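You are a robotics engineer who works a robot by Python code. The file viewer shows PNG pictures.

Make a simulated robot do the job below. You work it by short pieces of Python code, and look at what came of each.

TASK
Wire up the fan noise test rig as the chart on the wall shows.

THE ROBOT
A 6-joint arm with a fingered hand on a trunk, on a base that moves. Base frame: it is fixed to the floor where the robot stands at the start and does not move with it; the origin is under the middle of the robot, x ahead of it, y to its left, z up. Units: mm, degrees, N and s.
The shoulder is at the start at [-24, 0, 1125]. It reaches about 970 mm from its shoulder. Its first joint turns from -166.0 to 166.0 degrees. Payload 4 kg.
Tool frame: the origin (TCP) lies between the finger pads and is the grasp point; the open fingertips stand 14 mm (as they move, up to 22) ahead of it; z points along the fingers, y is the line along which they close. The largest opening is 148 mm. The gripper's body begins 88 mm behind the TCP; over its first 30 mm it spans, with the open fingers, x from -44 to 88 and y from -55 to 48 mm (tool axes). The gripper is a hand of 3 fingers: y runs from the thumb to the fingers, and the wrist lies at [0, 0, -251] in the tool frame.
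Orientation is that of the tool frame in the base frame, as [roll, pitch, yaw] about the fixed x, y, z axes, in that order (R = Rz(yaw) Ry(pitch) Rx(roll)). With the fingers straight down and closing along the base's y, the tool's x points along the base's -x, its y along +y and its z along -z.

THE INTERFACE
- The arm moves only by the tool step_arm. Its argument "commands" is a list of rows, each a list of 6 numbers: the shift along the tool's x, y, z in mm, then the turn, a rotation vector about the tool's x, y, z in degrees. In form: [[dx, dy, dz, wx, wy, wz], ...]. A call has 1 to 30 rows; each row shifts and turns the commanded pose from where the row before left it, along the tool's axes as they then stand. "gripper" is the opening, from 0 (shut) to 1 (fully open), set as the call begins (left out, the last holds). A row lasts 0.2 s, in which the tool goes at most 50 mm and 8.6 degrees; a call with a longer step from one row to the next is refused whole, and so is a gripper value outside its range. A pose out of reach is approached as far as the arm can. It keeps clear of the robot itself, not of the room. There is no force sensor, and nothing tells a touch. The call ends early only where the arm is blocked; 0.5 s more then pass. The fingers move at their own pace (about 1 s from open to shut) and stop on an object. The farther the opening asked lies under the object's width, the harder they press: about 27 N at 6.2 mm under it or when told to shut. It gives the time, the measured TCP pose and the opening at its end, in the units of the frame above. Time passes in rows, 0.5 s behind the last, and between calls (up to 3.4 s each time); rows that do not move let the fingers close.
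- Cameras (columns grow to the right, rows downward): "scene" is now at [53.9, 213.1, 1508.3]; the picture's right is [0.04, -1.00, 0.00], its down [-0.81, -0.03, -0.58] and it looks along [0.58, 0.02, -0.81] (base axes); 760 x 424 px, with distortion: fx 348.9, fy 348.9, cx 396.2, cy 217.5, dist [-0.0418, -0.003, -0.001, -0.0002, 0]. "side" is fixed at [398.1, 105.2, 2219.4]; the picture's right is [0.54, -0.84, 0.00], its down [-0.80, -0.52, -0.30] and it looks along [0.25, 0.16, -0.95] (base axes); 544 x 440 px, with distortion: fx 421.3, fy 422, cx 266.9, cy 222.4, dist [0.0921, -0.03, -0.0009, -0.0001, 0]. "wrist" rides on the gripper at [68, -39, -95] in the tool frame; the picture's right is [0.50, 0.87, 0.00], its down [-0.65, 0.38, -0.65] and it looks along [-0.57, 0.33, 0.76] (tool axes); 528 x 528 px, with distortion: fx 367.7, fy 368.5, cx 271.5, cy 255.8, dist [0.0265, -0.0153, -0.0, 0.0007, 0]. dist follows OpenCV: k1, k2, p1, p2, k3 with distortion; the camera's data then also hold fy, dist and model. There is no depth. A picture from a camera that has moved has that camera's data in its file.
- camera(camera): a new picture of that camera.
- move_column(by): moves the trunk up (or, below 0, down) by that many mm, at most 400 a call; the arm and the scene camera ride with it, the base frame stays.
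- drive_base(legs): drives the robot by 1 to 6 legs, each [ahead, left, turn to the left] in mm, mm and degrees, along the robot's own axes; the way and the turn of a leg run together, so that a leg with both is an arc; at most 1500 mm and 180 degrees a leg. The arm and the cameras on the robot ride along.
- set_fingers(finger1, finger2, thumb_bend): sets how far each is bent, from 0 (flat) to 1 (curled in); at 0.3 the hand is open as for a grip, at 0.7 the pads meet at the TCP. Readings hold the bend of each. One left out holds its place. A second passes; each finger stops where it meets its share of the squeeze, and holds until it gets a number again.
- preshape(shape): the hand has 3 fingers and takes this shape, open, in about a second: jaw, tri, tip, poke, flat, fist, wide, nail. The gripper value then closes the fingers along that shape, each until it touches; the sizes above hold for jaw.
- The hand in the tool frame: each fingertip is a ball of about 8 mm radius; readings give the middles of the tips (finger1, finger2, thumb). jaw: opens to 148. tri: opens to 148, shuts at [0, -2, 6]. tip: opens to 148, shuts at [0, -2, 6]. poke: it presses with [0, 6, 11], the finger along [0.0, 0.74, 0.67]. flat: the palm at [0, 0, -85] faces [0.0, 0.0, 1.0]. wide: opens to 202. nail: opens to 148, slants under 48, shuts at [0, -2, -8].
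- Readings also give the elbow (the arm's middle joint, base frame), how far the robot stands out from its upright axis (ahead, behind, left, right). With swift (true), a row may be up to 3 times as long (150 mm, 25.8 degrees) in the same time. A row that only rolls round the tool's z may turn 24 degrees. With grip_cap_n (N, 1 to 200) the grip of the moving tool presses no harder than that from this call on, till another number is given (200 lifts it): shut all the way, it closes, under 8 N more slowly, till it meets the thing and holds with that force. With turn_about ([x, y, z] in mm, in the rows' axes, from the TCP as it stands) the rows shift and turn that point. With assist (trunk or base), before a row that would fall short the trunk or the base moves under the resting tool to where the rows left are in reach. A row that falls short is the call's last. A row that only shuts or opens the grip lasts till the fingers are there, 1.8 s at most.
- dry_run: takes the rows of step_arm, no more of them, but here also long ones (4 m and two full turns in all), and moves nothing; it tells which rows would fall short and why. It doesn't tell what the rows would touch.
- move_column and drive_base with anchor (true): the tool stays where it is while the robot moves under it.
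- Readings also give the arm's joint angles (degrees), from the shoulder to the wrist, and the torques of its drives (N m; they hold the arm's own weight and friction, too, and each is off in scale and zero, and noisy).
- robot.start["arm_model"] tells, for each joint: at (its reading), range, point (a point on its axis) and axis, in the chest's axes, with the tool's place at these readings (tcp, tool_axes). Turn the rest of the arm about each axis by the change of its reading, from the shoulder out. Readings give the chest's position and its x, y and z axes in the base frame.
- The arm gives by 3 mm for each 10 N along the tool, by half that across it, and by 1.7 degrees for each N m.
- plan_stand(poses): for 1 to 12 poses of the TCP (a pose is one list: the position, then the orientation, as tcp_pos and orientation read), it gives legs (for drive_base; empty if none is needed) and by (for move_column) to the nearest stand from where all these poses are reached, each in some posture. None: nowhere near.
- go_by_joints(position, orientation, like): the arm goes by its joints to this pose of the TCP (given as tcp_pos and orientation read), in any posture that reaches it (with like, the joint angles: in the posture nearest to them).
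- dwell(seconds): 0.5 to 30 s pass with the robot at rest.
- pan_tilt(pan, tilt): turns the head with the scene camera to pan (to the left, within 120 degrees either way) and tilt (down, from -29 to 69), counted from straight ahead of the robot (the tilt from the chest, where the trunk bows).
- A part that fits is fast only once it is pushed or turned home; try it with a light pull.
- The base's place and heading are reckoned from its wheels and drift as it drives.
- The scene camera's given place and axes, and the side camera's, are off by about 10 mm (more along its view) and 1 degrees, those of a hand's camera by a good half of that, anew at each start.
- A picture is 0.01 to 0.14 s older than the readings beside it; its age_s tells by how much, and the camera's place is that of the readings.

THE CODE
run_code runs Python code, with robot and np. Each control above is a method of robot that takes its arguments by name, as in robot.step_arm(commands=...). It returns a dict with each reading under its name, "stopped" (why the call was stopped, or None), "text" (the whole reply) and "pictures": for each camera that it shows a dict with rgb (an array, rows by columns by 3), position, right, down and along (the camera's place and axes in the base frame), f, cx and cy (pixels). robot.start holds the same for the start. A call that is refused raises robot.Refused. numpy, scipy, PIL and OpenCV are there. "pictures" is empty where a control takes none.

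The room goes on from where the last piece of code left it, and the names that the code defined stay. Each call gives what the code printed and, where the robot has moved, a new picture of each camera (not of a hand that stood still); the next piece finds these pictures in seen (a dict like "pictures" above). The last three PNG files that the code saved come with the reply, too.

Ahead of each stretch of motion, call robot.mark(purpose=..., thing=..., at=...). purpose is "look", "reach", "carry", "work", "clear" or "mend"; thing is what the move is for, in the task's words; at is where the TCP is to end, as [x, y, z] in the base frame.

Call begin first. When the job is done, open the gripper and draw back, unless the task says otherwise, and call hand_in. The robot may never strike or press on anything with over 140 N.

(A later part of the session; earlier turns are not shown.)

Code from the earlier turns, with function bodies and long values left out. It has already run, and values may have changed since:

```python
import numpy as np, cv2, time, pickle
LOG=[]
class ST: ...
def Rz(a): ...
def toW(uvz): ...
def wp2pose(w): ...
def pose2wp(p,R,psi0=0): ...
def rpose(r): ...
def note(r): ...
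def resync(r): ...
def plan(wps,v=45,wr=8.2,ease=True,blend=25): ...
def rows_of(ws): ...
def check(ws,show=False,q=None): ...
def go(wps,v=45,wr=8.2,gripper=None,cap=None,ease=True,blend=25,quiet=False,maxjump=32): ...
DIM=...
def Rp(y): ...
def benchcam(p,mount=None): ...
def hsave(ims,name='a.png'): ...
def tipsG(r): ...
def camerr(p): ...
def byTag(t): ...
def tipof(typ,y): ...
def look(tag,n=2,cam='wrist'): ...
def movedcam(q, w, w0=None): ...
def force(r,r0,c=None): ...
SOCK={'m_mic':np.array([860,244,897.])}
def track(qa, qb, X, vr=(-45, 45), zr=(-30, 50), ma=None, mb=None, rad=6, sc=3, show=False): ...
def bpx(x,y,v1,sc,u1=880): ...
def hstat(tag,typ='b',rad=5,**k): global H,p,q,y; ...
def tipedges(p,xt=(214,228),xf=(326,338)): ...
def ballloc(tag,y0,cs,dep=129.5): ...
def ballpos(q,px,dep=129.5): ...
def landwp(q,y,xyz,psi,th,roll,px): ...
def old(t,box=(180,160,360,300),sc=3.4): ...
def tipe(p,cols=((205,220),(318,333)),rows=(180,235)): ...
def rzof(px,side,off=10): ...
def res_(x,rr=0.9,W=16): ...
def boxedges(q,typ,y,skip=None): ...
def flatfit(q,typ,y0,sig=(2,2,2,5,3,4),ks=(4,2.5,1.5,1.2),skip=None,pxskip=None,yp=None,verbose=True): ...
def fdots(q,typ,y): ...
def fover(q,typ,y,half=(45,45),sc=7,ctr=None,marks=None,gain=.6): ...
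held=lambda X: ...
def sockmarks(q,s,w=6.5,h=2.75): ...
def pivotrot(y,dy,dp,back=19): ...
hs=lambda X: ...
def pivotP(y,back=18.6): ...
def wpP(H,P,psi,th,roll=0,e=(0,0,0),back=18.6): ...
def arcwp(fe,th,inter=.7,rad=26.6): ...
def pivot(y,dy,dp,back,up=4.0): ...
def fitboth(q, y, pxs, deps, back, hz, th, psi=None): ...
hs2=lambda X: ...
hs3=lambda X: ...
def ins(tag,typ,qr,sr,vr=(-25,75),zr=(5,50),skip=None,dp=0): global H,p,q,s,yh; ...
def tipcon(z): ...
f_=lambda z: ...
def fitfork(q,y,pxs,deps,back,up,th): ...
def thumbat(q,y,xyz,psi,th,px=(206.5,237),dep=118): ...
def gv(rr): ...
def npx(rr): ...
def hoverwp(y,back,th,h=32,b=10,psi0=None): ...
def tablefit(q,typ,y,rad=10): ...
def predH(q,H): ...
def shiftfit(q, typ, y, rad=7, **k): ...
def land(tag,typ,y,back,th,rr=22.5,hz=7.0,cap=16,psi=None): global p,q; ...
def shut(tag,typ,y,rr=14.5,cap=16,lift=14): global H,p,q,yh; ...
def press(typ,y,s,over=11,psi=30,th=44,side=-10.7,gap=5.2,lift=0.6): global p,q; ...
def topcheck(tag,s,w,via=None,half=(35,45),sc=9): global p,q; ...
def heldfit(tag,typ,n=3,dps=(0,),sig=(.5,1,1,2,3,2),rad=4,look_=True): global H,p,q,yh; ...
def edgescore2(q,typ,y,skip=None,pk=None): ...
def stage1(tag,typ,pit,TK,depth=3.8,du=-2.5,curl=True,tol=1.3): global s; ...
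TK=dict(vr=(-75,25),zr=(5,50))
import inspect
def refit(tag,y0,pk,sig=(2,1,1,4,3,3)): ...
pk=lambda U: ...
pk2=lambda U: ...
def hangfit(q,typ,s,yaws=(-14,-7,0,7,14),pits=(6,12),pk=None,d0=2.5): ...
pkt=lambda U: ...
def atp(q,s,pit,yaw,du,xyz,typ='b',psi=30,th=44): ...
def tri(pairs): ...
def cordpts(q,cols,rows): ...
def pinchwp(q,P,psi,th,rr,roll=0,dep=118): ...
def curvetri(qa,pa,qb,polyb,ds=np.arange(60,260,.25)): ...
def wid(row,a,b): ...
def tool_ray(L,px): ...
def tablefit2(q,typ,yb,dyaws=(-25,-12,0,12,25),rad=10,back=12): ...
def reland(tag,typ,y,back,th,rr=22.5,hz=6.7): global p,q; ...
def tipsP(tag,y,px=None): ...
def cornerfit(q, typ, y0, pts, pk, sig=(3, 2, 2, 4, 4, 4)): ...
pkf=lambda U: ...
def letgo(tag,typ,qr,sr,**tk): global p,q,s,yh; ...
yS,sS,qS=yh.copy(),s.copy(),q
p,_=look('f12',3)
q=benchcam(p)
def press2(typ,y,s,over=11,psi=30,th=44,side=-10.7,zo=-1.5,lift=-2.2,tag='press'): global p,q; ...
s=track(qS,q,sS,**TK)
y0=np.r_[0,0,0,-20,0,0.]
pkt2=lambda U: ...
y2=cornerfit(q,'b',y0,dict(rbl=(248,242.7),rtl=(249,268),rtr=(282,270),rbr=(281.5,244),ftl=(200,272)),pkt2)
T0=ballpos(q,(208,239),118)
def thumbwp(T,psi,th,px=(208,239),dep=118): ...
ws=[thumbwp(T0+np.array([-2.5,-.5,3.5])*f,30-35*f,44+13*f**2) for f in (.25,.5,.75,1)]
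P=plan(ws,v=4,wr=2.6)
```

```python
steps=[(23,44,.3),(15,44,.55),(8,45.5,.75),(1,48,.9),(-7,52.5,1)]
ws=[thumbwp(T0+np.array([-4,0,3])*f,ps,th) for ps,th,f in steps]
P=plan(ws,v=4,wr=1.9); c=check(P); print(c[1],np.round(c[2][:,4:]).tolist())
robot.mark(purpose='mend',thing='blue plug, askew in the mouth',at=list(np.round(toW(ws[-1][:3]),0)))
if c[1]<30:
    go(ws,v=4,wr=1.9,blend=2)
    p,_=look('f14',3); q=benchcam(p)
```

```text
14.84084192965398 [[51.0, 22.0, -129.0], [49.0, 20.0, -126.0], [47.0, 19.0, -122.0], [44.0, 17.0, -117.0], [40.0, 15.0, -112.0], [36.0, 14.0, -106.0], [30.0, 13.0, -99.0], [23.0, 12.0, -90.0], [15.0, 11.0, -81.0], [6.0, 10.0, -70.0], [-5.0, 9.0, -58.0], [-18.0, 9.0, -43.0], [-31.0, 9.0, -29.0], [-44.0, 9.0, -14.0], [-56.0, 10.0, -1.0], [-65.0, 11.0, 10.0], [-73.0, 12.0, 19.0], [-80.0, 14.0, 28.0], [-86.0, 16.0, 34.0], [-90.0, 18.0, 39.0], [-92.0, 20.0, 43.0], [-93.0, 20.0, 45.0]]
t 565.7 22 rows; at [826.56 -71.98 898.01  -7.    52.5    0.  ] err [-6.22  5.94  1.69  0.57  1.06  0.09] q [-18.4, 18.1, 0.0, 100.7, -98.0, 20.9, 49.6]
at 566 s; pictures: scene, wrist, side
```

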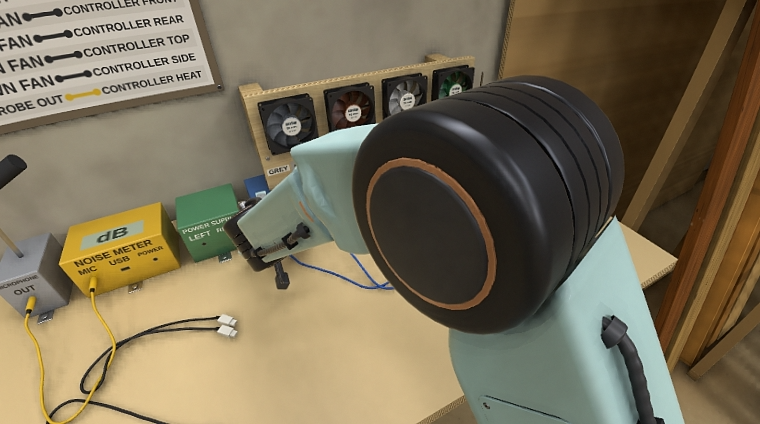

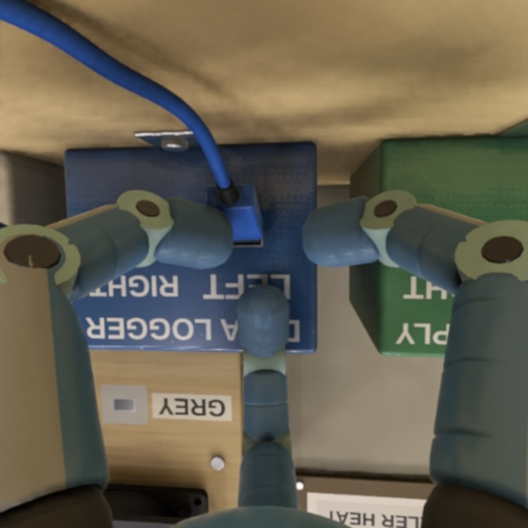

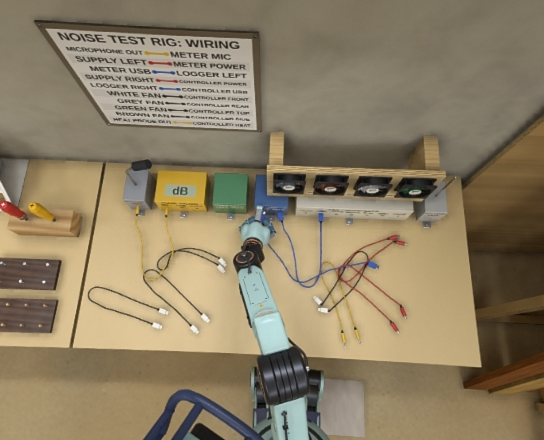

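```python
s=track(qS,q,sS,**TK)
pkt3=lambda U:(np.hypot(U[:,0]-202,U[:,1]-237)<35)
y2=hangfit(q,'b',s,yaws=(-8,0,8),pits=(16,22,28),pk=pkt3,d0=0.5)
print([(ballpos(q,px,118)-y2[:3])@Rp(y2) for px in npx(22.5)],[(ballpos(q,px,118)-s) for px in npx(22.5)],tipsG(ST.r).ravel(),force(ST.r,byTag('f12')['r'])[0],q['position'])
hsave([fover(q,'b',y2,(50,45),10,ctr=(240,215),marks=sockmarks(q,s))])
```

```text
track [1.43 1.05] ncc 0.91 area 1143
hanging [-1.94 24.67 -2.77] tip-socket [1.08 0.   0.08] score 30.796631131953447
[array([-27.44,  -7.5 ,  13.95]), array([-24.69,  31.52,  14.6 ])] [array([-37.21,  -5.52,  -1.68]), array([-32.87,  33.36,  -1.65])] [-11.19  18.82  -8.1   22.35  -3.09  -7.2  -10.62 -19.39  -8.  ] [23.22 -4.26  4.39] [704.02 -50.34 892.74]
at 566 s; pictures: a.png
```

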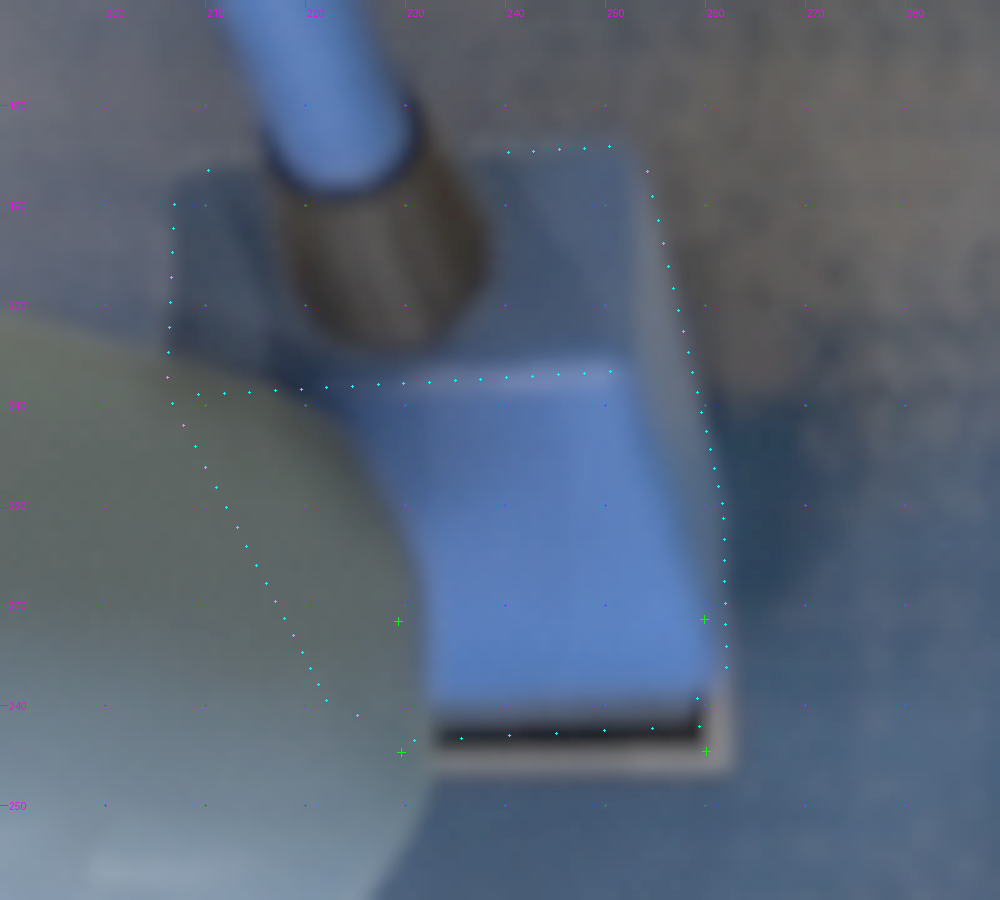

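```python
sel=[L for L in LOG if 'wrist' in L['pics'] and L['r'].get('bend') is not None and L['r']['bend'][1]>.85]
for L in sel: print(L['tag'],np.round(L['w'],0).tolist(),L['r']['bend'],np.round(tipsG(L['r'])[[0,2]].ravel(),0).tolist())
```

```text
3, 1.0, 0.35] [-9.0, 17.0, 6.0, -8.0, -14.0, 7.0]
b17 [808.0, -128.0, 869.0, 62.0, 34.0, 3.0] [0.64, 1.0, 0.35] [-10.0, 16.0, 7.0, -8.0, -14.0, 7.0]
b18 [808.0, -128.0, 881.0, 62.0, 34.0, 3.0] [0.63, 1.0, 0.35] [-12.0, 14.0, 9.0, -9.0, -15.0, 5.0]
b19 [808.0, -128.0, 881.0, 62.0, 34.0, 3.0] [0.63, 1.0, 0.35] [-11.0, 14.0, 9.0, -9.0, -15.0, 5.0]
b20 [808.0, -128.0, 881.0, 62.0, 34.0, 3.0] [0.65, 1.0, 0.35] [-9.0, 14.0, 7.0, -9.0, -15.0, 5.0]
b21 [807.0, -132.0, 866.0, 64.0, 34.0, 2.0] [0.65, 1.0, 0.35] [-8.0, 15.0, 7.0, -8.0, -14.0, 6.0]
b22 [807.0, -132.0, 880.0, 64.0, 34.0, 2.0] [0.66, 1.0, 0.35] [-10.0, 12.0, 6.0, -10.0, -17.0, 7.0]
b23 [803.0, -132.0, 882.0, -2.0, 34.0, 2.0] [0.66, 1.0, 0.35] [-10.0, 12.0, 6.0, -10.0, -17.0, 7.0]
b24 [825.0, -130.0, 906.0, -5.0, 33.0, -1.0] [0.66, 1.0, 0.35] [-10.0, 13.0, 6.0, -10.0, -17.0, 7.0]
b25 [838.0, -129.0, 905.0, -5.0, 33.0, -1.0] [0.68, 1.0, 0.35] [-9.0, 9.0, 4.0, -8.0, -15.0, 6.0]
b26 [829.0, -154.0, 888.0, 37.0, 34.0, 2.0] [0.59, 1.0, 0.35] [-14.0, 25.0, 6.0, -8.0, -15.0, 6.0]
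b27 [837.0, -156.0, 868.0, 36.0, 34.0, 2.0] [0.64, 1.0, 0.35] [-9.0, 16.0, 9.0, -8.0, -14.0, 7.0]
b28 [802.0, -107.0, 868.0, -9.0, 42.0, 1.0] [0.64, 1.0, 0.35] [-9.0, 14.0, 8.0, -8.0, -14.0, 7.0]
b29 [829.0, -109.0, 868.0, -13.0, 42.0, 1.0] [0.64, 1.0, 0.35] [-10.0, 12.0, 10.0, -7.0, -12.0, 4.0]
b30 [780.0, -125.0, 872.0, -8.0, 38.0, 1.0] [0.64, 1.0, 0.35] [-8.0, 12.0, 11.0, -7.0, -12.0, 4.0]
b31 [788.0, -136.0, 886.0, -2.0, 34.0, 3.0] [0.6, 1.0, 0.67] [-13.0, 23.0, 6.0, -8.0, -13.0, 4.0]
b32 [780.0, -136.0, 882.0, 50.0, 34.0, 6.0] [0.62, 1.0, 0.67] [-13.0, 21.0, 6.0, -8.0, -13.0, 4.0]
b33 [786.0, -138.0, 867.0, 51.0, 34.0, 6.0] [0.62, 1.0, 0.67] [-11.0, 20.0, 7.0, -8.0, -13.0, 4.0]
b34 [786.0, -138.0, 868.0, 51.0, 34.0, 8.0] [0.62, 1.0, 0.67] [-13.0, 19.0, 6.0, -8.0, -13.0, 4.0]
b35 [786.0, -138.0, 868.0, 51.0, 34.0, 8.0] [0.64, 1.0, 0.36] [-10.0, 15.0, 6.0, -8.0, -13.0, 4.0]
b36 [825.0, -133.0, 903.0, -5.0, 33.0, 8.0] [0.65, 1.0, 0.36] [-10.0, 14.0, 6.0, -8.0, -13.0, 4.0]
b37 [796.0, -144.0, 881.0, 54.0, 34.0, 8.0] [0.62, 1.0, 0.36] [-12.0, 20.0, 6.0, -8.0, -13.0, 4.0]
b38 [797.0, -139.0, 868.0, 53.0, 34.0, 8.0] [0.62, 1.0, 0.67] [-12.0, 20.0, 6.0, -8.0, -13.0, 4.0]
b39 [797.0, -139.0, 867.0, 53.0, 34.0, 6.0] [0.64, 1.0, 0.67] [-9.0, 17.0, 6.0, -8.0, -13.0, 4.0]
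b40 [797.0, -139.0, 867.0, 53.0, 34.0, 6.0] [0.65, 1.0, 0.35] [-8.0, 13.0, 9.0, -8.0, -14.0, 4.0]
b41 [797.0, -139.0, 876.0, 53.0, 34.0, 6.0] [0.66, 1.0, 0.35] [-9.0, 12.0, 8.0, -9.0, -16.0, 6.0]
b42 [826.0, -131.0, 907.0, 2.0, 33.0, 5.0] [0.7, 1.0, 0.36] [-8.0, 6.0, 6.0, -8.0, -14.0, 5.0]
c0 [826.0, -131.0, 907.0, 2.0, 33.0, 5.0] [0.7, 1.0, 0.36] [-8.0, 6.0, 6.0, -8.0, -14.0, 5.0]
c1 [831.0, -145.0, 869.0, 44.0, 34.0, 3.0] [0.6, 1.0, 0.36] [-13.0, 24.0, 4.0, -8.0, -13.0, 5.0]
c2 [831.0, -145.0, 869.0, 44.0, 34.0, 3.0] [0.63, 1.0, 0.36] [-10.0, 19.0, 6.0, -8.0, -13.0, 5.0]
c3 [765.0, -125.0, 869.0, 40.0, 34.0, 3.0] [0.64, 1.0, 0.35] [-10.0, 14.0, 7.0, -8.0, -14.0, 4.0]
c4 [753.0, -139.0, 917.0, 52.0, 24.0, 0.0] [0.67, 0.93, 0.55] [-11.0, 20.0, -8.0, -11.0, -19.0, -8.0]
c5 [760.0, -128.0, 868.0, 53.0, 22.0, 0.0] [0.67, 1.0, 0.55] [-11.0, 20.0, -8.0, -11.0, -19.0, -8.0]
c6 [761.0, -128.0, 865.0, 53.0, 22.0, 0.0] [0.68, 1.0, 0.55] [-11.0, 19.0, -9.0, -11.0, -18.0, -10.0]
c7 [762.0, -127.0, 868.0, 53.0, 22.0, 0.0] [0.69, 1.0, 0.63] [-7.0, 17.0, -4.0, -7.0, -13.0, -4.0]
c8 [762.0, -127.0, 880.0, 53.0, 22.0, 0.0] [0.66, 1.0, 0.64] [-11.0, 17.0, 1.0, -8.0, -12.0, -0.0]
c9 [772.0, -128.0, 886.0, 25.0, 28.0, 0.0] [0.67, 1.0, 0.64] [-10.0, 16.0, 2.0, -8.0, -12.0, -0.0]
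c9b [772.0, -128.0, 886.0, 25.0, 28.0, 0.0] [0.67, 1.0, 0.64] [-10.0, 16.0, 2.0, -8.0, -12.0, -0.0]
c10 [819.0, -135.0, 909.0, -3.0, 26.0, 9.0] [0.69, 1.0, 0.64] [-7.0, 14.0, -0.0, -7.0, -12.0, 0.0]
c11 [798.0, -139.0, 883.0, 48.0, 28.0, 0.0] [0.61, 1.0, 0.57] [-12.0, 20.0, 6.0, -11.0, -19.0, -5.0]
c12 [800.0, -132.0, 870.0, 53.0, 28.0, 2.0] [0.61, 1.0, 0.57] [-12.0, 20.0, 6.0, -11.0, -19.0, -5.0]
c13 [800.0, -134.0, 868.0, 51.0, 28.0, 2.0] [0.62, 1.0, 0.63] [-11.0, 20.0, 8.0, -7.0, -10.0, -4.0]
c21 [793.0, -133.0, 880.0, 22.0, 29.0, 0.0] [0.71, 0.86, 0.58] [-8.0, 14.0, -7.0, -9.0, -16.0, -8.0]
c21b [793.0, -133.0, 880.0, 22.0, 29.0, 0.0] [0.71, 0.86, 0.58] [-8.0, 14.0, -7.0, -9.0, -16.0, -8.0]
c23 [820.0, -131.0, 902.0, -1.0, 28.0, -1.0] [0.71, 0.94, 0.58] [-8.0, 14.0, -7.0, -9.0, -16.0, -8.0]
c24 [829.0, -131.0, 900.0, -1.0, 28.0, 0.0] [0.71, 0.99, 0.57] [-8.0, 14.0, -9.0, -8.0, -16.0, -9.0]
c25 [831.0, -68.0, 942.0, -2.0, 5.0, 2.0] [0.71, 0.96, 0.57] [-8.0, 12.0, -9.0, -8.0, -16.0, -9.0]
c26 [838.0, -68.0, 952.0, -2.0, 17.0, 1.0] [0.71, 0.96, 0.57] [-8.0, 14.0, -9.0, -10.0, -17.0, -9.0]
c27 [840.0, -67.0, 956.0, -2.0, 23.0, 1.0] [0.71, 0.96, 0.57] [-8.0, 14.0, -9.0, -10.0, -17.0, -9.0]
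c28 [826.0, -131.0, 902.0, -1.0, 46.0, 1.0] [0.72, 0.96, 0.57] [-8.0, 13.0, -9.0, -9.0, -15.0, -8.0]
c29 [775.0, -140.0, 873.0, 38.0, 33.0, 0.0] [0.72, 0.96, 0.57] [-8.0, 12.0, -10.0, -9.0, -15.0, -8.0]
c34 [813.0, -131.0, 904.0, 1.0, 36.0, -1.0] [0.71, 1.0, 0.59] [-8.0, 14.0, -7.0, -8.0, -13.0, -8.0]
c35 [821.0, -132.0, 903.0, 1.0, 36.0, 2.0] [0.71, 1.0, 0.59] [-8.0, 14.0, -7.0, -8.0, -13.0, -8.0]
c36 [827.0, -132.0, 903.0, 1.0, 36.0, 2.0] [0.71, 1.0, 0.59] [-9.0, 15.0, -8.0, -7.0, -13.0, -10.0]
c37 [834.0, -132.0, 904.0, 1.0, 44.0, 2.0] [0.71, 1.0, 0.59] [-9.0, 15.0, -8.0, -8.0, -14.0, -8.0]
c38 [834.0, -132.0, 904.0, 1.0, 44.0, 2.0] [0.56, 1.0, 0.41] [-17.0, 30.0, 2.0, -20.0, -34.0, -0.0]
c39 [812.0, -138.0, 892.0, 2.0, 37.0, 0.0] [0.52, 1.0, 0.41] [-20.0, 36.0, 6.0, -19.0, -32.0, -1.0]
c40 [812.0, -137.0, 892.0, 2.0, 37.0, 0.0] [0.65, 1.0, 0.65] [-8.0, 15.0, 6.0, -6.0, -10.0, -2.0]
c41 [823.0, -134.0, 897.0, 2.0, 37.0, 0.0] [0.66, 1.0, 0.66] [-2.0, 16.0, 7.0, -4.0, -7.0, -4.0]
c42 [823.0, -134.0, 897.0, 2.0, 37.0, 0.0] [0.66, 1.0, 0.66] [-2.0, 16.0, 7.0, -4.0, -7.0, -4.0]
c43 [828.0, -135.0, 897.0, 2.0, 37.0, 0.0] [0.63, 1.0, 0.63] [-11.0, 16.0, 8.0, -8.0, -13.0, -2.0]
c43 [828.0, -135.0, 897.0, 2.0, 37.0, 0.0] [0.63, 1.0, 0.63] [-11.0, 16.0, 8.0, -8.0, -13.0, -2.0]
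c44 [828.0, -135.0, 897.0, 2.0, 37.0, 0.0] [0.63, 1.0, 0.63] [-11.0, 16.0, 8.0, -8.0, -13.0, -2.0]
c45 [821.0, -135.0, 896.0, 2.0, 37.0, 0.0] [0.57, 1.0, 0.56] [-16.0, 28.0, 6.0, -14.0, -24.0, -2.0]
c45b [816.0, -140.0, 904.0, 16.0, 41.0, 22.0] [0.57, 1.0, 0.56] [-16.0, 28.0, 6.0, -14.0, -24.0, -2.0]
c46 [815.0, -135.0, 965.0, 2.0, 27.0, 0.0] [0.57, 1.0, 0.56] [-16.0, 28.0, 6.0, -13.0, -23.0, -2.0]
d5 [820.0, -271.0, 904.0, -0.0, 35.0, 1.0] [0.7, 1.0, 0.58] [-10.0, 14.0, -8.0, -8.0, -13.0, -9.0]
d6 [823.0, -271.0, 901.0, -0.0, 38.0, 0.0] [0.7, 1.0, 0.58] [-10.0, 14.0, -8.0, -8.0, -13.0, -9.0]
d7 [829.0, -272.0, 902.0, -0.0, 38.0, 0.0] [0.71, 1.0, 0.58] [-10.0, 15.0, -8.0, -9.0, -15.0, -9.0]
d8 [829.0, -272.0, 902.0, -0.0, 38.0, 0.0] [0.56, 1.0, 0.41] [-17.0, 31.0, 2.0, -19.0, -33.0, -0.0]
e5a [821.0, -82.0, 903.0, -2.0, 38.0, -2.0] [0.71, 1.0, 0.58] [-8.0, 14.0, -8.0, -8.0, -14.0, -8.0]
e5b [821.0, -82.0, 901.0, -2.0, 38.0, -2.0] [0.71, 1.0, 0.58] [-8.0, 14.0, -8.0, -8.0, -14.0, -8.0]
e5c [829.0, -81.0, 902.0, -2.0, 38.0, -2.0] [0.71, 1.0, 0.58] [-8.0, 14.0, -8.0, -9.0, -15.0, -8.0]
e5x [829.0, -81.0, 902.0, -2.0, 38.0, -2.0] [0.71, 1.0, 0.58] [-8.0, 14.0, -8.0, -9.0, -15.0, -8.0]
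e5d [826.0, -80.0, 902.0, -2.0, 38.0, -2.0] [0.71, 1.0, 0.58] [-8.0, 14.0, -8.0, -9.0, -15.0, -8.0]
e5e [824.0, -80.0, 902.0, -4.0, 37.0, -6.0] [0.71, 1.0, 0.58] [-8.0, 14.0, -8.0, -9.0, -15.0, -8.0]
e5f [833.0, -81.0, 902.0, -4.0, 37.0, -6.0] [0.71, 1.0, 0.58] [-8.0, 14.0, -8.0, -9.0, -15.0, -8.0]
e6 [833.0, -81.0, 902.0, -4.0, 37.0, -6.0] [0.52, 0.98, 0.48] [-22.0, 37.0, 1.0, -17.0, -29.0, -5.0]
f9 [819.0, -83.0, 903.0, 6.0, 38.0, -2.0] [0.71, 1.0, 0.6] [-6.0, 15.0, -7.0, -8.0, -14.0, -6.0]
f10 [827.0, -83.0, 903.0, 6.0, 38.0, -2.0] [0.71, 1.0, 0.6] [-6.0, 15.0, -7.0, -7.0, -13.0, -7.0]
f11 [827.0, -83.0, 903.0, 6.0, 38.0, -2.0] [0.53, 1.0, 0.4] [-20.0, 36.0, 1.0, -22.0, -40.0, -4.0]
at 566 s; pictures: none, as the robot has not moved
```

```python
import types,dis
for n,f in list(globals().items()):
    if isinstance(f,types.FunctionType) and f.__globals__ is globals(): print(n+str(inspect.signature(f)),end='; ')
print(); print({k:(v if np.size(v)<13 else type(v)) for k,v in vars(ST).items() if k not in('r',)} if vars(ST) else dir(ST))
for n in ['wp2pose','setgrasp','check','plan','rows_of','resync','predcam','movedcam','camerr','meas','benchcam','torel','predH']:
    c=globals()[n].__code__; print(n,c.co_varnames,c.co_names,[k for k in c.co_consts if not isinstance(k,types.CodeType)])
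```

```text
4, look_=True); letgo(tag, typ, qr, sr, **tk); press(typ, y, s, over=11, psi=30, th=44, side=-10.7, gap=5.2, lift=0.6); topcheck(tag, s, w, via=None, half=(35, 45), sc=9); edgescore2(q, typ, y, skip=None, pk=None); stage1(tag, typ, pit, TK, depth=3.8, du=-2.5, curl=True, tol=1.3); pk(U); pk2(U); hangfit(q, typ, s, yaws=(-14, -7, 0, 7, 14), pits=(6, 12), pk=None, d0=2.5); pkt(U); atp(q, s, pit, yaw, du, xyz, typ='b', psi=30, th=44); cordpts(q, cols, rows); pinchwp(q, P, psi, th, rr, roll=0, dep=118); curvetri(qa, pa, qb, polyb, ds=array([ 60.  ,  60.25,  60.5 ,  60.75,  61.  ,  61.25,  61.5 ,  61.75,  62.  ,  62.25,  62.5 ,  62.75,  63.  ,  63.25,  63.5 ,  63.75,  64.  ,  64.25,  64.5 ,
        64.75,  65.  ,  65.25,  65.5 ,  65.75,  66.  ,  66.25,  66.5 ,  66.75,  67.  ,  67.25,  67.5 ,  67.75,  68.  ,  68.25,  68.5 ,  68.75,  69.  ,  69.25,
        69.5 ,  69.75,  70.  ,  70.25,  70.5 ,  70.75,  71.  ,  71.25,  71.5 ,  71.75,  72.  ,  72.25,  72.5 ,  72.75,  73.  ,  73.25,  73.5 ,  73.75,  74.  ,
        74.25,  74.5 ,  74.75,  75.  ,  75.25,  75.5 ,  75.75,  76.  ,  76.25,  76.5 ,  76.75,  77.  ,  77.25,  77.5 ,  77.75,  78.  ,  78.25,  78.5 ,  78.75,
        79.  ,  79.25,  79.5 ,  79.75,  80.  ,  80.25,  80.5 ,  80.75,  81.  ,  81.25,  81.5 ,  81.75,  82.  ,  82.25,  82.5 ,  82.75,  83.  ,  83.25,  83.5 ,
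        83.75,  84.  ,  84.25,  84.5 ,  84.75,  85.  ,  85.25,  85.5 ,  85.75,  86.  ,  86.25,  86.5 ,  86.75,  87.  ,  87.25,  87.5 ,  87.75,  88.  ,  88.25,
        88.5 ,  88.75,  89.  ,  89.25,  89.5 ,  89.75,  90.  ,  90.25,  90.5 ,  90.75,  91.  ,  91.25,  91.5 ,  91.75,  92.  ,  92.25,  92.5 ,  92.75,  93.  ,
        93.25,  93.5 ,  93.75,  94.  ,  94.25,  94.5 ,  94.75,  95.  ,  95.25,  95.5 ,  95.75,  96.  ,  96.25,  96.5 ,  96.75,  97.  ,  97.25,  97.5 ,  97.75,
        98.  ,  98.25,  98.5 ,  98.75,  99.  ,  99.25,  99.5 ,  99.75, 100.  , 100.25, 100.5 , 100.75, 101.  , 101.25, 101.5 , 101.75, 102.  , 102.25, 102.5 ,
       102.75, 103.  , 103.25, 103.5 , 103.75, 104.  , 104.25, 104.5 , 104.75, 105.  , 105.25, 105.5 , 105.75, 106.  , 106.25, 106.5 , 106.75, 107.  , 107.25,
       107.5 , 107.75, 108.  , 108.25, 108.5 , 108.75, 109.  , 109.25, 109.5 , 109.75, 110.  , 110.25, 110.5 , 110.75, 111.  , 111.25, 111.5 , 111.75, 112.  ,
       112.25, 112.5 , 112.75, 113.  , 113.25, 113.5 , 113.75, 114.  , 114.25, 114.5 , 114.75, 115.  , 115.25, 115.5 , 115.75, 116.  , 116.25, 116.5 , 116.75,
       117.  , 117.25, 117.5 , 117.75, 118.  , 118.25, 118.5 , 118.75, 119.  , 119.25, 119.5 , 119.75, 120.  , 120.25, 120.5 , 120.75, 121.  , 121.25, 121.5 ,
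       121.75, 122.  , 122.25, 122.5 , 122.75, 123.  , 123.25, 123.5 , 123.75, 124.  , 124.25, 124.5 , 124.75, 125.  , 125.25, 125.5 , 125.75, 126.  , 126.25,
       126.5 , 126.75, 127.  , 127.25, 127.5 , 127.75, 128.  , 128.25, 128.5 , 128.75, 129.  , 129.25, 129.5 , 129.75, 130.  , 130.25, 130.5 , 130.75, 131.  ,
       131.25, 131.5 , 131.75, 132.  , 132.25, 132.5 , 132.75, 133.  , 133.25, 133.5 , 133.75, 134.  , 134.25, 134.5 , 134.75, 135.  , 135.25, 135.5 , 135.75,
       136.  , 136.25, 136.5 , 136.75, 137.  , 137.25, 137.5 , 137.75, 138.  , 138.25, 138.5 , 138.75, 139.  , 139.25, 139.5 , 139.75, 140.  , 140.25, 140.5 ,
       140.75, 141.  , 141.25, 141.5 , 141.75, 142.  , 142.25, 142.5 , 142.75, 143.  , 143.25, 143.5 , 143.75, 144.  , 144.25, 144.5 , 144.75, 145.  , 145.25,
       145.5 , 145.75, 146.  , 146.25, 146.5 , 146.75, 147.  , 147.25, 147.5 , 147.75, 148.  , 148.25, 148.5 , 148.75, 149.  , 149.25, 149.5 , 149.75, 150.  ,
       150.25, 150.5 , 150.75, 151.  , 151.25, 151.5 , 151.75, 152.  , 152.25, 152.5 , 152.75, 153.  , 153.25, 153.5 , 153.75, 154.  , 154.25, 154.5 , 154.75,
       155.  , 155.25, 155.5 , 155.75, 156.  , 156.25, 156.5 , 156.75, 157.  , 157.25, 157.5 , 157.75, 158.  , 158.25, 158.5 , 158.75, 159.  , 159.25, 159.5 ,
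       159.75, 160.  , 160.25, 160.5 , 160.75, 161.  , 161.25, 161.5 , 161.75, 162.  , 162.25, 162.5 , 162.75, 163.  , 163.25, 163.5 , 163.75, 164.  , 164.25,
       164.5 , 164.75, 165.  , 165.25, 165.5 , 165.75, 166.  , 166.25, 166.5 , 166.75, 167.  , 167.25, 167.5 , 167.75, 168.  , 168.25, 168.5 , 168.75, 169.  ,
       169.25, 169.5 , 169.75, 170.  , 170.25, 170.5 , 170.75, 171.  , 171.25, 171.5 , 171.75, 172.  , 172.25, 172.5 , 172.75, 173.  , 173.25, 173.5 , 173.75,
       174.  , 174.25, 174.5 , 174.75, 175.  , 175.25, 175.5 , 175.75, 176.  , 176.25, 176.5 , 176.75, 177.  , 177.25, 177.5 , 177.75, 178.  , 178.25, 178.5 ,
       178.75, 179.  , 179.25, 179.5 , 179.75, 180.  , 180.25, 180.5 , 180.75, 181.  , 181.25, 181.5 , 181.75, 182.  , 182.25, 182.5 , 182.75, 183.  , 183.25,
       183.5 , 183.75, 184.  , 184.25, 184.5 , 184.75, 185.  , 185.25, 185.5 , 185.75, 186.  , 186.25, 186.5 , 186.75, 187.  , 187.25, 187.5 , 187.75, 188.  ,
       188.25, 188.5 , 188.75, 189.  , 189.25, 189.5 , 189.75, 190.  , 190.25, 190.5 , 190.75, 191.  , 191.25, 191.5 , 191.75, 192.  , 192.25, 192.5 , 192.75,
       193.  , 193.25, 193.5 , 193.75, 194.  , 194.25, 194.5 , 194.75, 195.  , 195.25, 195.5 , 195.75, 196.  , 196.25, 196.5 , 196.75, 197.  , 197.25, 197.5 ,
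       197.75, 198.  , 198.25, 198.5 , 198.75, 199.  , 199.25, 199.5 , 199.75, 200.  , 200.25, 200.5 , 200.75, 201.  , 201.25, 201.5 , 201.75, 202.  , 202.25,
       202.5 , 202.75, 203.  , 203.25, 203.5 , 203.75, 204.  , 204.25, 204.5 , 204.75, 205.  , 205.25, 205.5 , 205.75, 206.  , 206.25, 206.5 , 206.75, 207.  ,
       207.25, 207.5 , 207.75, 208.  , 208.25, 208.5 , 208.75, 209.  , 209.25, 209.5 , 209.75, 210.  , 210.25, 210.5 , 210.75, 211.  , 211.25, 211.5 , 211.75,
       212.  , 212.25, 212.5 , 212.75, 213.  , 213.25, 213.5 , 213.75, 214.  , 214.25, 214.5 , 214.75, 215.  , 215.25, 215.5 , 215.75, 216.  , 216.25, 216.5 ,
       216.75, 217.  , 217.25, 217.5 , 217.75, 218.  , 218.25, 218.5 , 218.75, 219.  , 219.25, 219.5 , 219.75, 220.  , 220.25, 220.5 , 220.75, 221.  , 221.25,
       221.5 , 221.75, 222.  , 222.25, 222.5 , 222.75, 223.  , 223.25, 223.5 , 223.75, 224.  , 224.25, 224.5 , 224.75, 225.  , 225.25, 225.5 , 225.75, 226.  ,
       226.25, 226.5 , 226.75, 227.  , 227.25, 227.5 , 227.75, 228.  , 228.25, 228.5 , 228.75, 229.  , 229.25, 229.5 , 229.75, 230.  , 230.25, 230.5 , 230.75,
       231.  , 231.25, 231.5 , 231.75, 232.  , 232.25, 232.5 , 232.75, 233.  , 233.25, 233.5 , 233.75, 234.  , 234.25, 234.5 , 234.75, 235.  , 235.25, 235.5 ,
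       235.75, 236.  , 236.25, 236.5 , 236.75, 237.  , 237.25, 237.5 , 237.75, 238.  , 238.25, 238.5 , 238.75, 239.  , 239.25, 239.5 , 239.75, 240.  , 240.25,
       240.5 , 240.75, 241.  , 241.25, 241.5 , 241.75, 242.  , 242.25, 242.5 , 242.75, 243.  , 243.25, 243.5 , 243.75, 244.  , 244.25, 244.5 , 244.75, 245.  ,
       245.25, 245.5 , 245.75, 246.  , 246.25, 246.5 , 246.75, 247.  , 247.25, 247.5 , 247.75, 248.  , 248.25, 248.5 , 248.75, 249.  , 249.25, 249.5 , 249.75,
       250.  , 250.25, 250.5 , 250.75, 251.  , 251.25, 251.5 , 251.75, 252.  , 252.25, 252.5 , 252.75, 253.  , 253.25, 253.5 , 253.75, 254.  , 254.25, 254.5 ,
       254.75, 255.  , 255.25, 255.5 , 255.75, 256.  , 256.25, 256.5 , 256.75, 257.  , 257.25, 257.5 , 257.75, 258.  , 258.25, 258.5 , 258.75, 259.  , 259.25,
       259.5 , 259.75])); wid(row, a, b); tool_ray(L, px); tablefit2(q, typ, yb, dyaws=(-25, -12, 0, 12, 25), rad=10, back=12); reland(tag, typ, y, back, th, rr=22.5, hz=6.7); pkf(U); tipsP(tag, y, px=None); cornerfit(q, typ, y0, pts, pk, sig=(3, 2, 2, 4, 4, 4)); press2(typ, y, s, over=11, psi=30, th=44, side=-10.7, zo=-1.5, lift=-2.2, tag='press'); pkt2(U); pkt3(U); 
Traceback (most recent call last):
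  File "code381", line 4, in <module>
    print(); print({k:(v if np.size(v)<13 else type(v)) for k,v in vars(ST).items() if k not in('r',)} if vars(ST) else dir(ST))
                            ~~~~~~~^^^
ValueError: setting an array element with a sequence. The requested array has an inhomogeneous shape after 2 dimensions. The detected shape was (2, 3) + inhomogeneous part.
at 566 s; pictures: none, as the robot has not moved
```

```python
print([k for k in dir(ST) if not k.startswith('_')], ST.c, getattr(ST,'G',None))
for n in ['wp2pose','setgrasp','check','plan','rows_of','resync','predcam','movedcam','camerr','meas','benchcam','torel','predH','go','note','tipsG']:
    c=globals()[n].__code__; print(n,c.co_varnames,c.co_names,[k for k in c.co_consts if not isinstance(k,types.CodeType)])
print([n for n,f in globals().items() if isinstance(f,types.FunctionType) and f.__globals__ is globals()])
print(robot.start['arm_model'])
```

```text
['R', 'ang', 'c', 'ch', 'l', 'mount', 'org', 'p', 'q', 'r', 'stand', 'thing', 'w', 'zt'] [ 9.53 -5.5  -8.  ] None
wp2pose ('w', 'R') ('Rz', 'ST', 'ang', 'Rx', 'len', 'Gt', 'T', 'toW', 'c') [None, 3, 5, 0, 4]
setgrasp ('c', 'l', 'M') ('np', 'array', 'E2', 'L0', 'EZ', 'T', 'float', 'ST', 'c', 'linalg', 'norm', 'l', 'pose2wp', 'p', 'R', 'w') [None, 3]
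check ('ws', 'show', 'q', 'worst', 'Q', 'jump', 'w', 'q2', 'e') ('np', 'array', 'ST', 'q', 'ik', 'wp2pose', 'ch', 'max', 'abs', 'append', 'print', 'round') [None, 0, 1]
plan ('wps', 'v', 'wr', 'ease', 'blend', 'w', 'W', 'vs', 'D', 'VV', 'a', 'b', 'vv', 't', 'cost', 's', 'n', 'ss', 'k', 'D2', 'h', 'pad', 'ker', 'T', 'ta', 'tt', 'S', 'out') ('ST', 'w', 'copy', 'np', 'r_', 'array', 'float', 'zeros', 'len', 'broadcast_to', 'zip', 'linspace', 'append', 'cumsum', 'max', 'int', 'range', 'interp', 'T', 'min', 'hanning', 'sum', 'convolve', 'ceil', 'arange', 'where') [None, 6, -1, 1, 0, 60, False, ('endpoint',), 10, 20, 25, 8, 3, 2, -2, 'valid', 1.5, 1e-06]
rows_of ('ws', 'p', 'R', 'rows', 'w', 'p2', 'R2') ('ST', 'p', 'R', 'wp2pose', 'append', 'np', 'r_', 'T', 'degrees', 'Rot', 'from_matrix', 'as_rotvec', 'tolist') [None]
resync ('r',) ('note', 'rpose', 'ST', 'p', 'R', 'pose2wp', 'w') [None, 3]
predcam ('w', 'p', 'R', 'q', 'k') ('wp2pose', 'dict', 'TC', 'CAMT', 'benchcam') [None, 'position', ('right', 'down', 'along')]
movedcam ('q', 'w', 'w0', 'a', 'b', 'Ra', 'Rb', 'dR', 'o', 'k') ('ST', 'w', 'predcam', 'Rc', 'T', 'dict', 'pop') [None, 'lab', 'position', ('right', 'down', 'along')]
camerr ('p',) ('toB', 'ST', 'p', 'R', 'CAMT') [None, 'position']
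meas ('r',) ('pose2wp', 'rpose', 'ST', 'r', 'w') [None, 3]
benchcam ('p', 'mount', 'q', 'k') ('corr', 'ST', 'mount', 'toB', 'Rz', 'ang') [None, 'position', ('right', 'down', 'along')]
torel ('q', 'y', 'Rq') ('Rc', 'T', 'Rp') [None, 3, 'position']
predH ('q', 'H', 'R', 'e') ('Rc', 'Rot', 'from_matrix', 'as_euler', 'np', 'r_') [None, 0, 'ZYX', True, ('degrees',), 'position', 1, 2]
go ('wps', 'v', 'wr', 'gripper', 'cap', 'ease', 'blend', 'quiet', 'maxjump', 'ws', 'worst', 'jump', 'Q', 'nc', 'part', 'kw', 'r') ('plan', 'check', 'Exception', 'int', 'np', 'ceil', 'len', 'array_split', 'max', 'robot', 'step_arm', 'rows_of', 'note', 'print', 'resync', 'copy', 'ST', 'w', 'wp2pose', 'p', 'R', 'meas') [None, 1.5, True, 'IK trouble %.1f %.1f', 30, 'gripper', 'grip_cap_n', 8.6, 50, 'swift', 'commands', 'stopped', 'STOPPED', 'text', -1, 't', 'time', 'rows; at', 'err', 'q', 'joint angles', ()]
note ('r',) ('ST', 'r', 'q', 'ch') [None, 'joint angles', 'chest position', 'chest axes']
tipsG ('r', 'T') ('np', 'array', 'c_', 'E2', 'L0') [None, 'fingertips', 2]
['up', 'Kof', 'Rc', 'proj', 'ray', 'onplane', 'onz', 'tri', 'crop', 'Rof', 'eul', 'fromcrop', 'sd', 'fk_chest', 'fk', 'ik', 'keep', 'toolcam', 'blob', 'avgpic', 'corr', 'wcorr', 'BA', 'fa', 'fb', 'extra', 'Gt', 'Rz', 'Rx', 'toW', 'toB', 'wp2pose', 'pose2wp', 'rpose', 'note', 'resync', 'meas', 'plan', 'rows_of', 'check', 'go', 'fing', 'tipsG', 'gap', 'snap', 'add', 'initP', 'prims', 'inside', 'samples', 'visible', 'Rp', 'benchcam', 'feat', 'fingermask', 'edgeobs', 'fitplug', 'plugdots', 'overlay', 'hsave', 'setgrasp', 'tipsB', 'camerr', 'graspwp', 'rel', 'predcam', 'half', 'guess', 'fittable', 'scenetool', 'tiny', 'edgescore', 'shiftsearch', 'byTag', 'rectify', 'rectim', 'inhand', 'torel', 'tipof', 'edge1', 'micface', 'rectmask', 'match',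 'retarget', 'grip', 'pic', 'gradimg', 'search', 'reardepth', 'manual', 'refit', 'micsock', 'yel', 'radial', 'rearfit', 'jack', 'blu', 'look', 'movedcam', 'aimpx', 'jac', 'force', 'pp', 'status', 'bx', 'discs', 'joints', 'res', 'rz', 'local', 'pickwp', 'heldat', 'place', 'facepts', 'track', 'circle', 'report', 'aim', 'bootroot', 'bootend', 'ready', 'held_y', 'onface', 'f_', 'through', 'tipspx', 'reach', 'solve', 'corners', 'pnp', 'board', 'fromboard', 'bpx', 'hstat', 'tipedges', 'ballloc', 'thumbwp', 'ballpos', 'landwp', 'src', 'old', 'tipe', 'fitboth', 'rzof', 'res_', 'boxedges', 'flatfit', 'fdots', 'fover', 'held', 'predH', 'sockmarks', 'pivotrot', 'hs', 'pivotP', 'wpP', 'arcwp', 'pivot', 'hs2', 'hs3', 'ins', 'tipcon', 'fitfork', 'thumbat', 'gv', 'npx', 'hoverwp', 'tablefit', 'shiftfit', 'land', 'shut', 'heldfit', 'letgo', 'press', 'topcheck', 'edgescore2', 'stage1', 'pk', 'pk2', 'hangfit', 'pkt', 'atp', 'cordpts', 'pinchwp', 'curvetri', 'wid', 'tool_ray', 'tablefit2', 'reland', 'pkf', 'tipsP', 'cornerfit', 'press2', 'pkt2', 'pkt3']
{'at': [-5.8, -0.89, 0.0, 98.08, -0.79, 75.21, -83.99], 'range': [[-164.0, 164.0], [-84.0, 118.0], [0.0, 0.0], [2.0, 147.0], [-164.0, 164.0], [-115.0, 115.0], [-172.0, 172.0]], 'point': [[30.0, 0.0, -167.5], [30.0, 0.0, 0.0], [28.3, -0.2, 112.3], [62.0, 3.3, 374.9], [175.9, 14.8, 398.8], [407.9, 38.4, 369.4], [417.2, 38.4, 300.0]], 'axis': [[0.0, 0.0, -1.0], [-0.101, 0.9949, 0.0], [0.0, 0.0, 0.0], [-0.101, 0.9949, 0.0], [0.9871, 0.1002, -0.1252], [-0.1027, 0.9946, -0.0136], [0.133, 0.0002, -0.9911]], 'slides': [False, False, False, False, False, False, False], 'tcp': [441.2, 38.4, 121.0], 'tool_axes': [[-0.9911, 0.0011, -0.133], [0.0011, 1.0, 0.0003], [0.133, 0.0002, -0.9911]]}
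at 566 s; pictures: none, as the robot has not moved
```

```python
if '_wp2pose' not in globals(): _wp2pose,_pose2wp=wp2pose,pose2wp
ST.spin=0.
def wp2pose(w):
    sp=w[6] if len(w)>6 else ST.spin
    p0,R0=_wp2pose(np.asarray(w[:6],float)); R=R0@Rz(sp); return p0+(R0-R)@ST.c,R
def pose2wp(p_,R):
    R0=R@Rz(-ST.spin); return _pose2wp(p_+(R-R0)@ST.c,R0)
def setc(c):
    ST.c=np.array(c,float); ST.w=pose2wp(ST.p,ST.R)
def plan7(wps,v,wr,ws_=22,blend=2):
    W=np.array([np.r_[ST.w,ST.spin]]+[np.r_[w,ST.spin] if len(w)==6 else w for w in wps],float); vs=np.broadcast_to(v,len(W)-1); T=[0]
    for a,b,vv in zip(W[:-1],W[1:],vs):
        d=b-a; T.append(T[-1]+max(np.linalg.norm(d[:3])/vv,np.linalg.norm(d[3:6])/wr,abs(d[6])/ws_,1e-3))
    n=int(np.ceil(T[-1]+1)); f=np.arange(1,n*10+1)/(n*10); ta=min(1/n,.4)
    S=np.where(f<ta,f*f/2/ta,np.where(f>1-ta,1-ta-(1-f)**2/2/ta,f-ta/2))/(1-ta)*T[-1]
    X=np.array([np.interp(np.r_[0,S],T,W[:,k]) for k in range(7)]).T
    h=int(5*blend)
    if h:
        ker=np.hanning(2*h+3)[1:-1]; ker/=ker.sum(); X=np.array([np.convolve(np.r_[2*x[0]-x[h:0:-1],x,2*x[-1]-x[-2:-h-2:-1]],ker,'valid') for x in X.T]).T
    return X[10::10]
def go7(wps,v=20,wr=6,ws_=16,gripper=None,cap=None,blend=1.5,maxjump=32,dry=False):
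    P=plan7(wps,v,wr,ws_,blend); worst,jump,Q=check(P)
    if dry or worst>1.5 or jump>maxjump: print('dry' if dry else 'IK trouble',len(P),'%.1f %.1f'%(worst,jump),np.round(Q[::max(1,len(P)//8)][:,[0,1,3,4,5,6]]).astype(int).tolist(),np.round(Q[-1])); return None
    for part in np.array_split(P,int(np.ceil(len(P)/30))):
        rows=rows_of(part); A=np.array(rows); kw={}
        if gripper is not None: kw['gripper']=gripper
        if cap is not None: kw['grip_cap_n']=cap
        if np.linalg.norm(A[:,3:],axis=1).max()>8.55 or np.linalg.norm(A[:,:3],axis=1).max()>49.9: kw['swift']=True
        r=robot.step_arm(commands=rows,**kw); note(r); ST.spin=part[-1][6]
        if r['stopped']: print('STOPPED',r['text']); resync(r); return r
        ST.w=part[-1][:6].copy(); ST.p,ST.R=wp2pose(ST.w)
    print('t',r['time'],len(P),'rows; at',ST.w,ST.spin,'err',pose2wp(*rpose(r))-ST.w,'q',r['joint angles']); return r
print(ST.w,np.abs(wp2pose(ST.w)[0]-ST.p).max()); setc([0,0,-8]); print(ST.w,np.abs(wp2pose(ST.w)[0]-ST.p).max(),ST.q)
for ps in (0,-5,-10):
  for th in (62,68):
    print(ps,th); go7([np.r_[ST.w+[-25,0,20,0,0,0],0],[785,-78,935,ps,th-6,0,-70],[795,-78,910,ps,th,0,-120],[828,-78,887,ps,th,0,-120],[835,-78,897,ps,th,0,-120]],dry=True)
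```

```text
[826.56 -71.98 898.01  -7.    52.5    0.  ] 0.0
[833.2  -72.8  906.74  -7.    52.5    0.  ] 2.2737367544323206e-13 [-18.4, 18.1, 0.0, 100.7, -98.0, 20.9, 49.6]
0 62
dry 13 0.0 10.6 [[-18, 17, 100, -92, 21, 44], [-18, 15, 103, -92, 21, 42], [-18, 13, 105, -96, 20, 33], [-18, 12, 107, -102, 19, 23], [-17, 11, 109, -109, 18, 13], [-17, 10, 111, -117, 17, 4], [-16, 10, 112, -126, 17, -3], [-16, 11, 113, -135, 20, -10], [-16, 13, 114, -142, 23, -19], [-16, 14, 114, -147, 26, -26], [-15, 17, 111, -148, 26, -26], [-15, 19, 108, -148, 25, -26], [-15, 19, 107, -147, 24, -28]] [ -15.   19.    0.  107. -147.   24.  -28.]
0 68
dry 13 0.0 12.1 [[-18, 17, 100, -92, 21, 44], [-18, 15, 103, -92, 21, 43], [-18, 13, 106, -101, 21, 39], [-18, 12, 109, -113, 21, 34], [-17, 11, 111, -125, 21, 29], [-17, 11, 114, -136, 23, 22], [-16, 11, 116, -144, 25, 14], [-16, 12, 116, -148, 29, 3], [-16, 14, 117, -152, 32, -9], [-16, 16, 116, -154, 35, -18], [-15, 19, 114, -155, 35, -18], [-15, 21, 111, -156, 34, -18], [-15, 21, 109, -155, 33, -19]] [ -15.   21.    0.  109. -155.   33.  -19.]
-5 62
dry 13 0.0 11.7 [[-18, 17, 100, -92, 21, 44], [-19, 15, 103, -92, 21, 42], [-19, 13, 105, -95, 21, 33], [-19, 13, 106, -99, 21, 21], [-19, 12, 108, -104, 21, 10], [-18, 11, 110, -108, 21, -2], [-18, 11, 111, -114, 22, -11], [-18, 12, 112, -122, 24, -19], [-18, 13, 113, -129, 27, -27], [-18, 15, 113, -134, 29, -35], [-17, 18, 110, -135, 29, -35], [-17, 20, 107, -135, 28, -35], [-17, 20, 106, -133, 27, -37]] [ -17.   20.    0.  106. -133.   27.  -37.]
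-5 68
dry 13 0.0 11.4 [[-18, 17, 100, -92, 21, 44], [-19, 15, 103, -92, 21, 43], [-19, 13, 105, -100, 22, 38], [-19, 13, 108, -109, 23, 31], [-19, 12, 110, -118, 24, 24], [-19, 11, 113, -125, 26, 15], [-19, 11, 114, -131, 29, 6], [-19, 13, 115, -136, 32, -5], [-19, 15, 116, -140, 35, -16], [-18, 17, 115, -143, 38, -25], [-18, 19, 113, -144, 37, -25], [-17, 22, 110, -144, 37, -25], [-17, 22, 108, -143, 35, -27]] [ -17.   22.    0.  108. -143.   35.  -27.]
-10 62
dry 13 0.0 12.9 [[-18, 17, 100, -92, 21, 44], [-19, 15, 103, -92, 21, 42], [-19, 14, 104, -94, 22, 33], [-19, 13, 106, -97, 23, 21], [-20, 12, 107, -99, 25, 8], [-20, 12, 108, -101, 26, -5], [-21, 12, 110, -105, 27, -16], [-21, 13, 110, -112, 29, -24], [-21, 14, 111, -119, 31, -34], [-20, 16, 111, -123, 33, -41], [-20, 19, 108, -124, 33, -41], [-19, 21, 105, -124, 32, -42], [-19, 21, 104, -122, 31, -44]] [ -19.   21.    0.  104. -122.   31.  -44.]
-10 68
dry 13 0.0 11.3 [[-18, 17, 100, -92, 21, 44], [-19, 15, 103, -92, 21, 43], [-19, 14, 105, -98, 23, 37], [-20, 13, 107, -106, 25, 30], [-20, 13, 109, -112, 28, 20], [-21, 12, 111, -116, 30, 10], [-21, 13, 113, -121, 33, -1], [-21, 14, 114, -126, 36, -11], [-21, 16, 114, -130, 38, -22], [-21, 18, 114, -133, 41, -31], [-20, 20, 111, -134, 40, -31], [-19, 23, 108, -134, 39, -32], [-19, 23, 107, -133, 38, -33]] [ -19.   23.    0.  107. -133.   38.  -33.]
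at 566 s; pictures: none, as the robot has not moved
```

```python
w0=np.r_[ST.w,0]; g=np.array([797,-77,910,-2,66,0,-120.])
robot.mark(purpose='reach',thing='hanging blue plug',at=list(np.round(toW(g[:3]),0)))
go7([w0+[-6,-1,4,0,0,0,0],w0+[-26,-2,18,0,0,0,0],[790,-77,930,-4,60,0,-65],g],v=[5,14,14,12],wr=4,ws_=16,gripper=gv(22.5))
p,_=look('g1',3); q=benchcam(p); print(q['position'])
```

```text
t 568.5 12 rows; at [797. -77. 910.  -2.  66.   0.] -119.99999999999999 err [-0.33  3.62 -0.56  0.22  0.1   0.1 ] q [-17.4, 15.0, 0.0, 115.7, -147.0, 33.3, -24.9]
[ 730.65 -147.8   987.61]
at 569 s; pictures: scene, wrist, side
```

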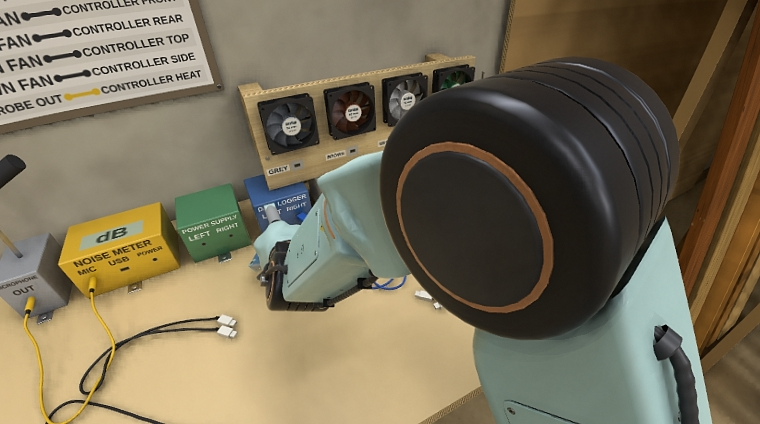

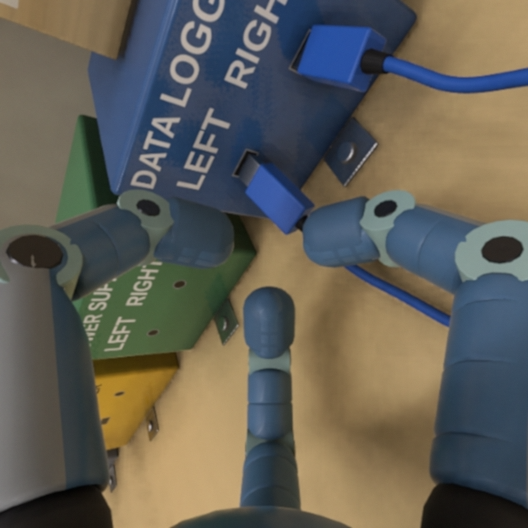

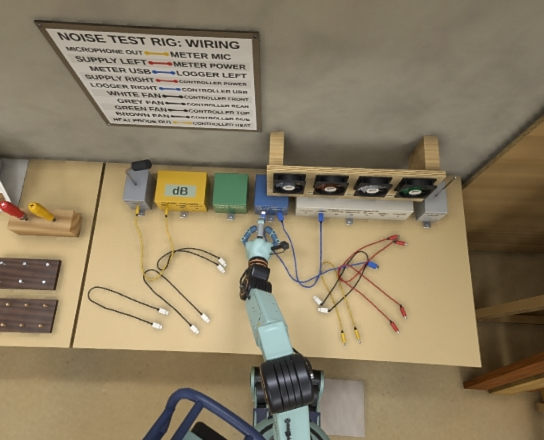

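```python
s=track(qS,q,sS,**TK); print(s)
nopk=lambda U:np.zeros(len(U),bool)
pkn=lambda U:(np.hypot(U[:,0]-332,U[:,1]-237)<33)|(np.hypot(U[:,0]-202,U[:,1]-237)<35)|(np.hypot(U[:,0]-270,U[:,1]-312)<29)
y2=hangfit(q,'b',s,yaws=(-6,0,6),pits=(20,28),pk=pkn,d0=0.5)
sr=s+np.array(SOCK['l_r'])-SOCK['l_l']; y3=hangfit(q,'b',sr,yaws=(-8,0,8),pits=(0,),pk=nopk,d0=5)
hsave([fover(q,'b',y2,(50,50),9,marks=sockmarks(q,s)),fover(q,'b',y3,(60,45),9,marks=sockmarks(q,sr))])
```

```text
track [0.01 4.46] ncc 0.90 area 1311
[856.3  -80.02 901.34]
hanging [-3.41 27.57  0.07] tip-socket [ 2.08  0.53 -1.21] score 26.187360237506944
hanging [ 7.48  0.52 -0.28] tip-socket [ 4.67 -0.94 -0.52] score 14.851081378423812
at 569 s; pictures: a.png
```

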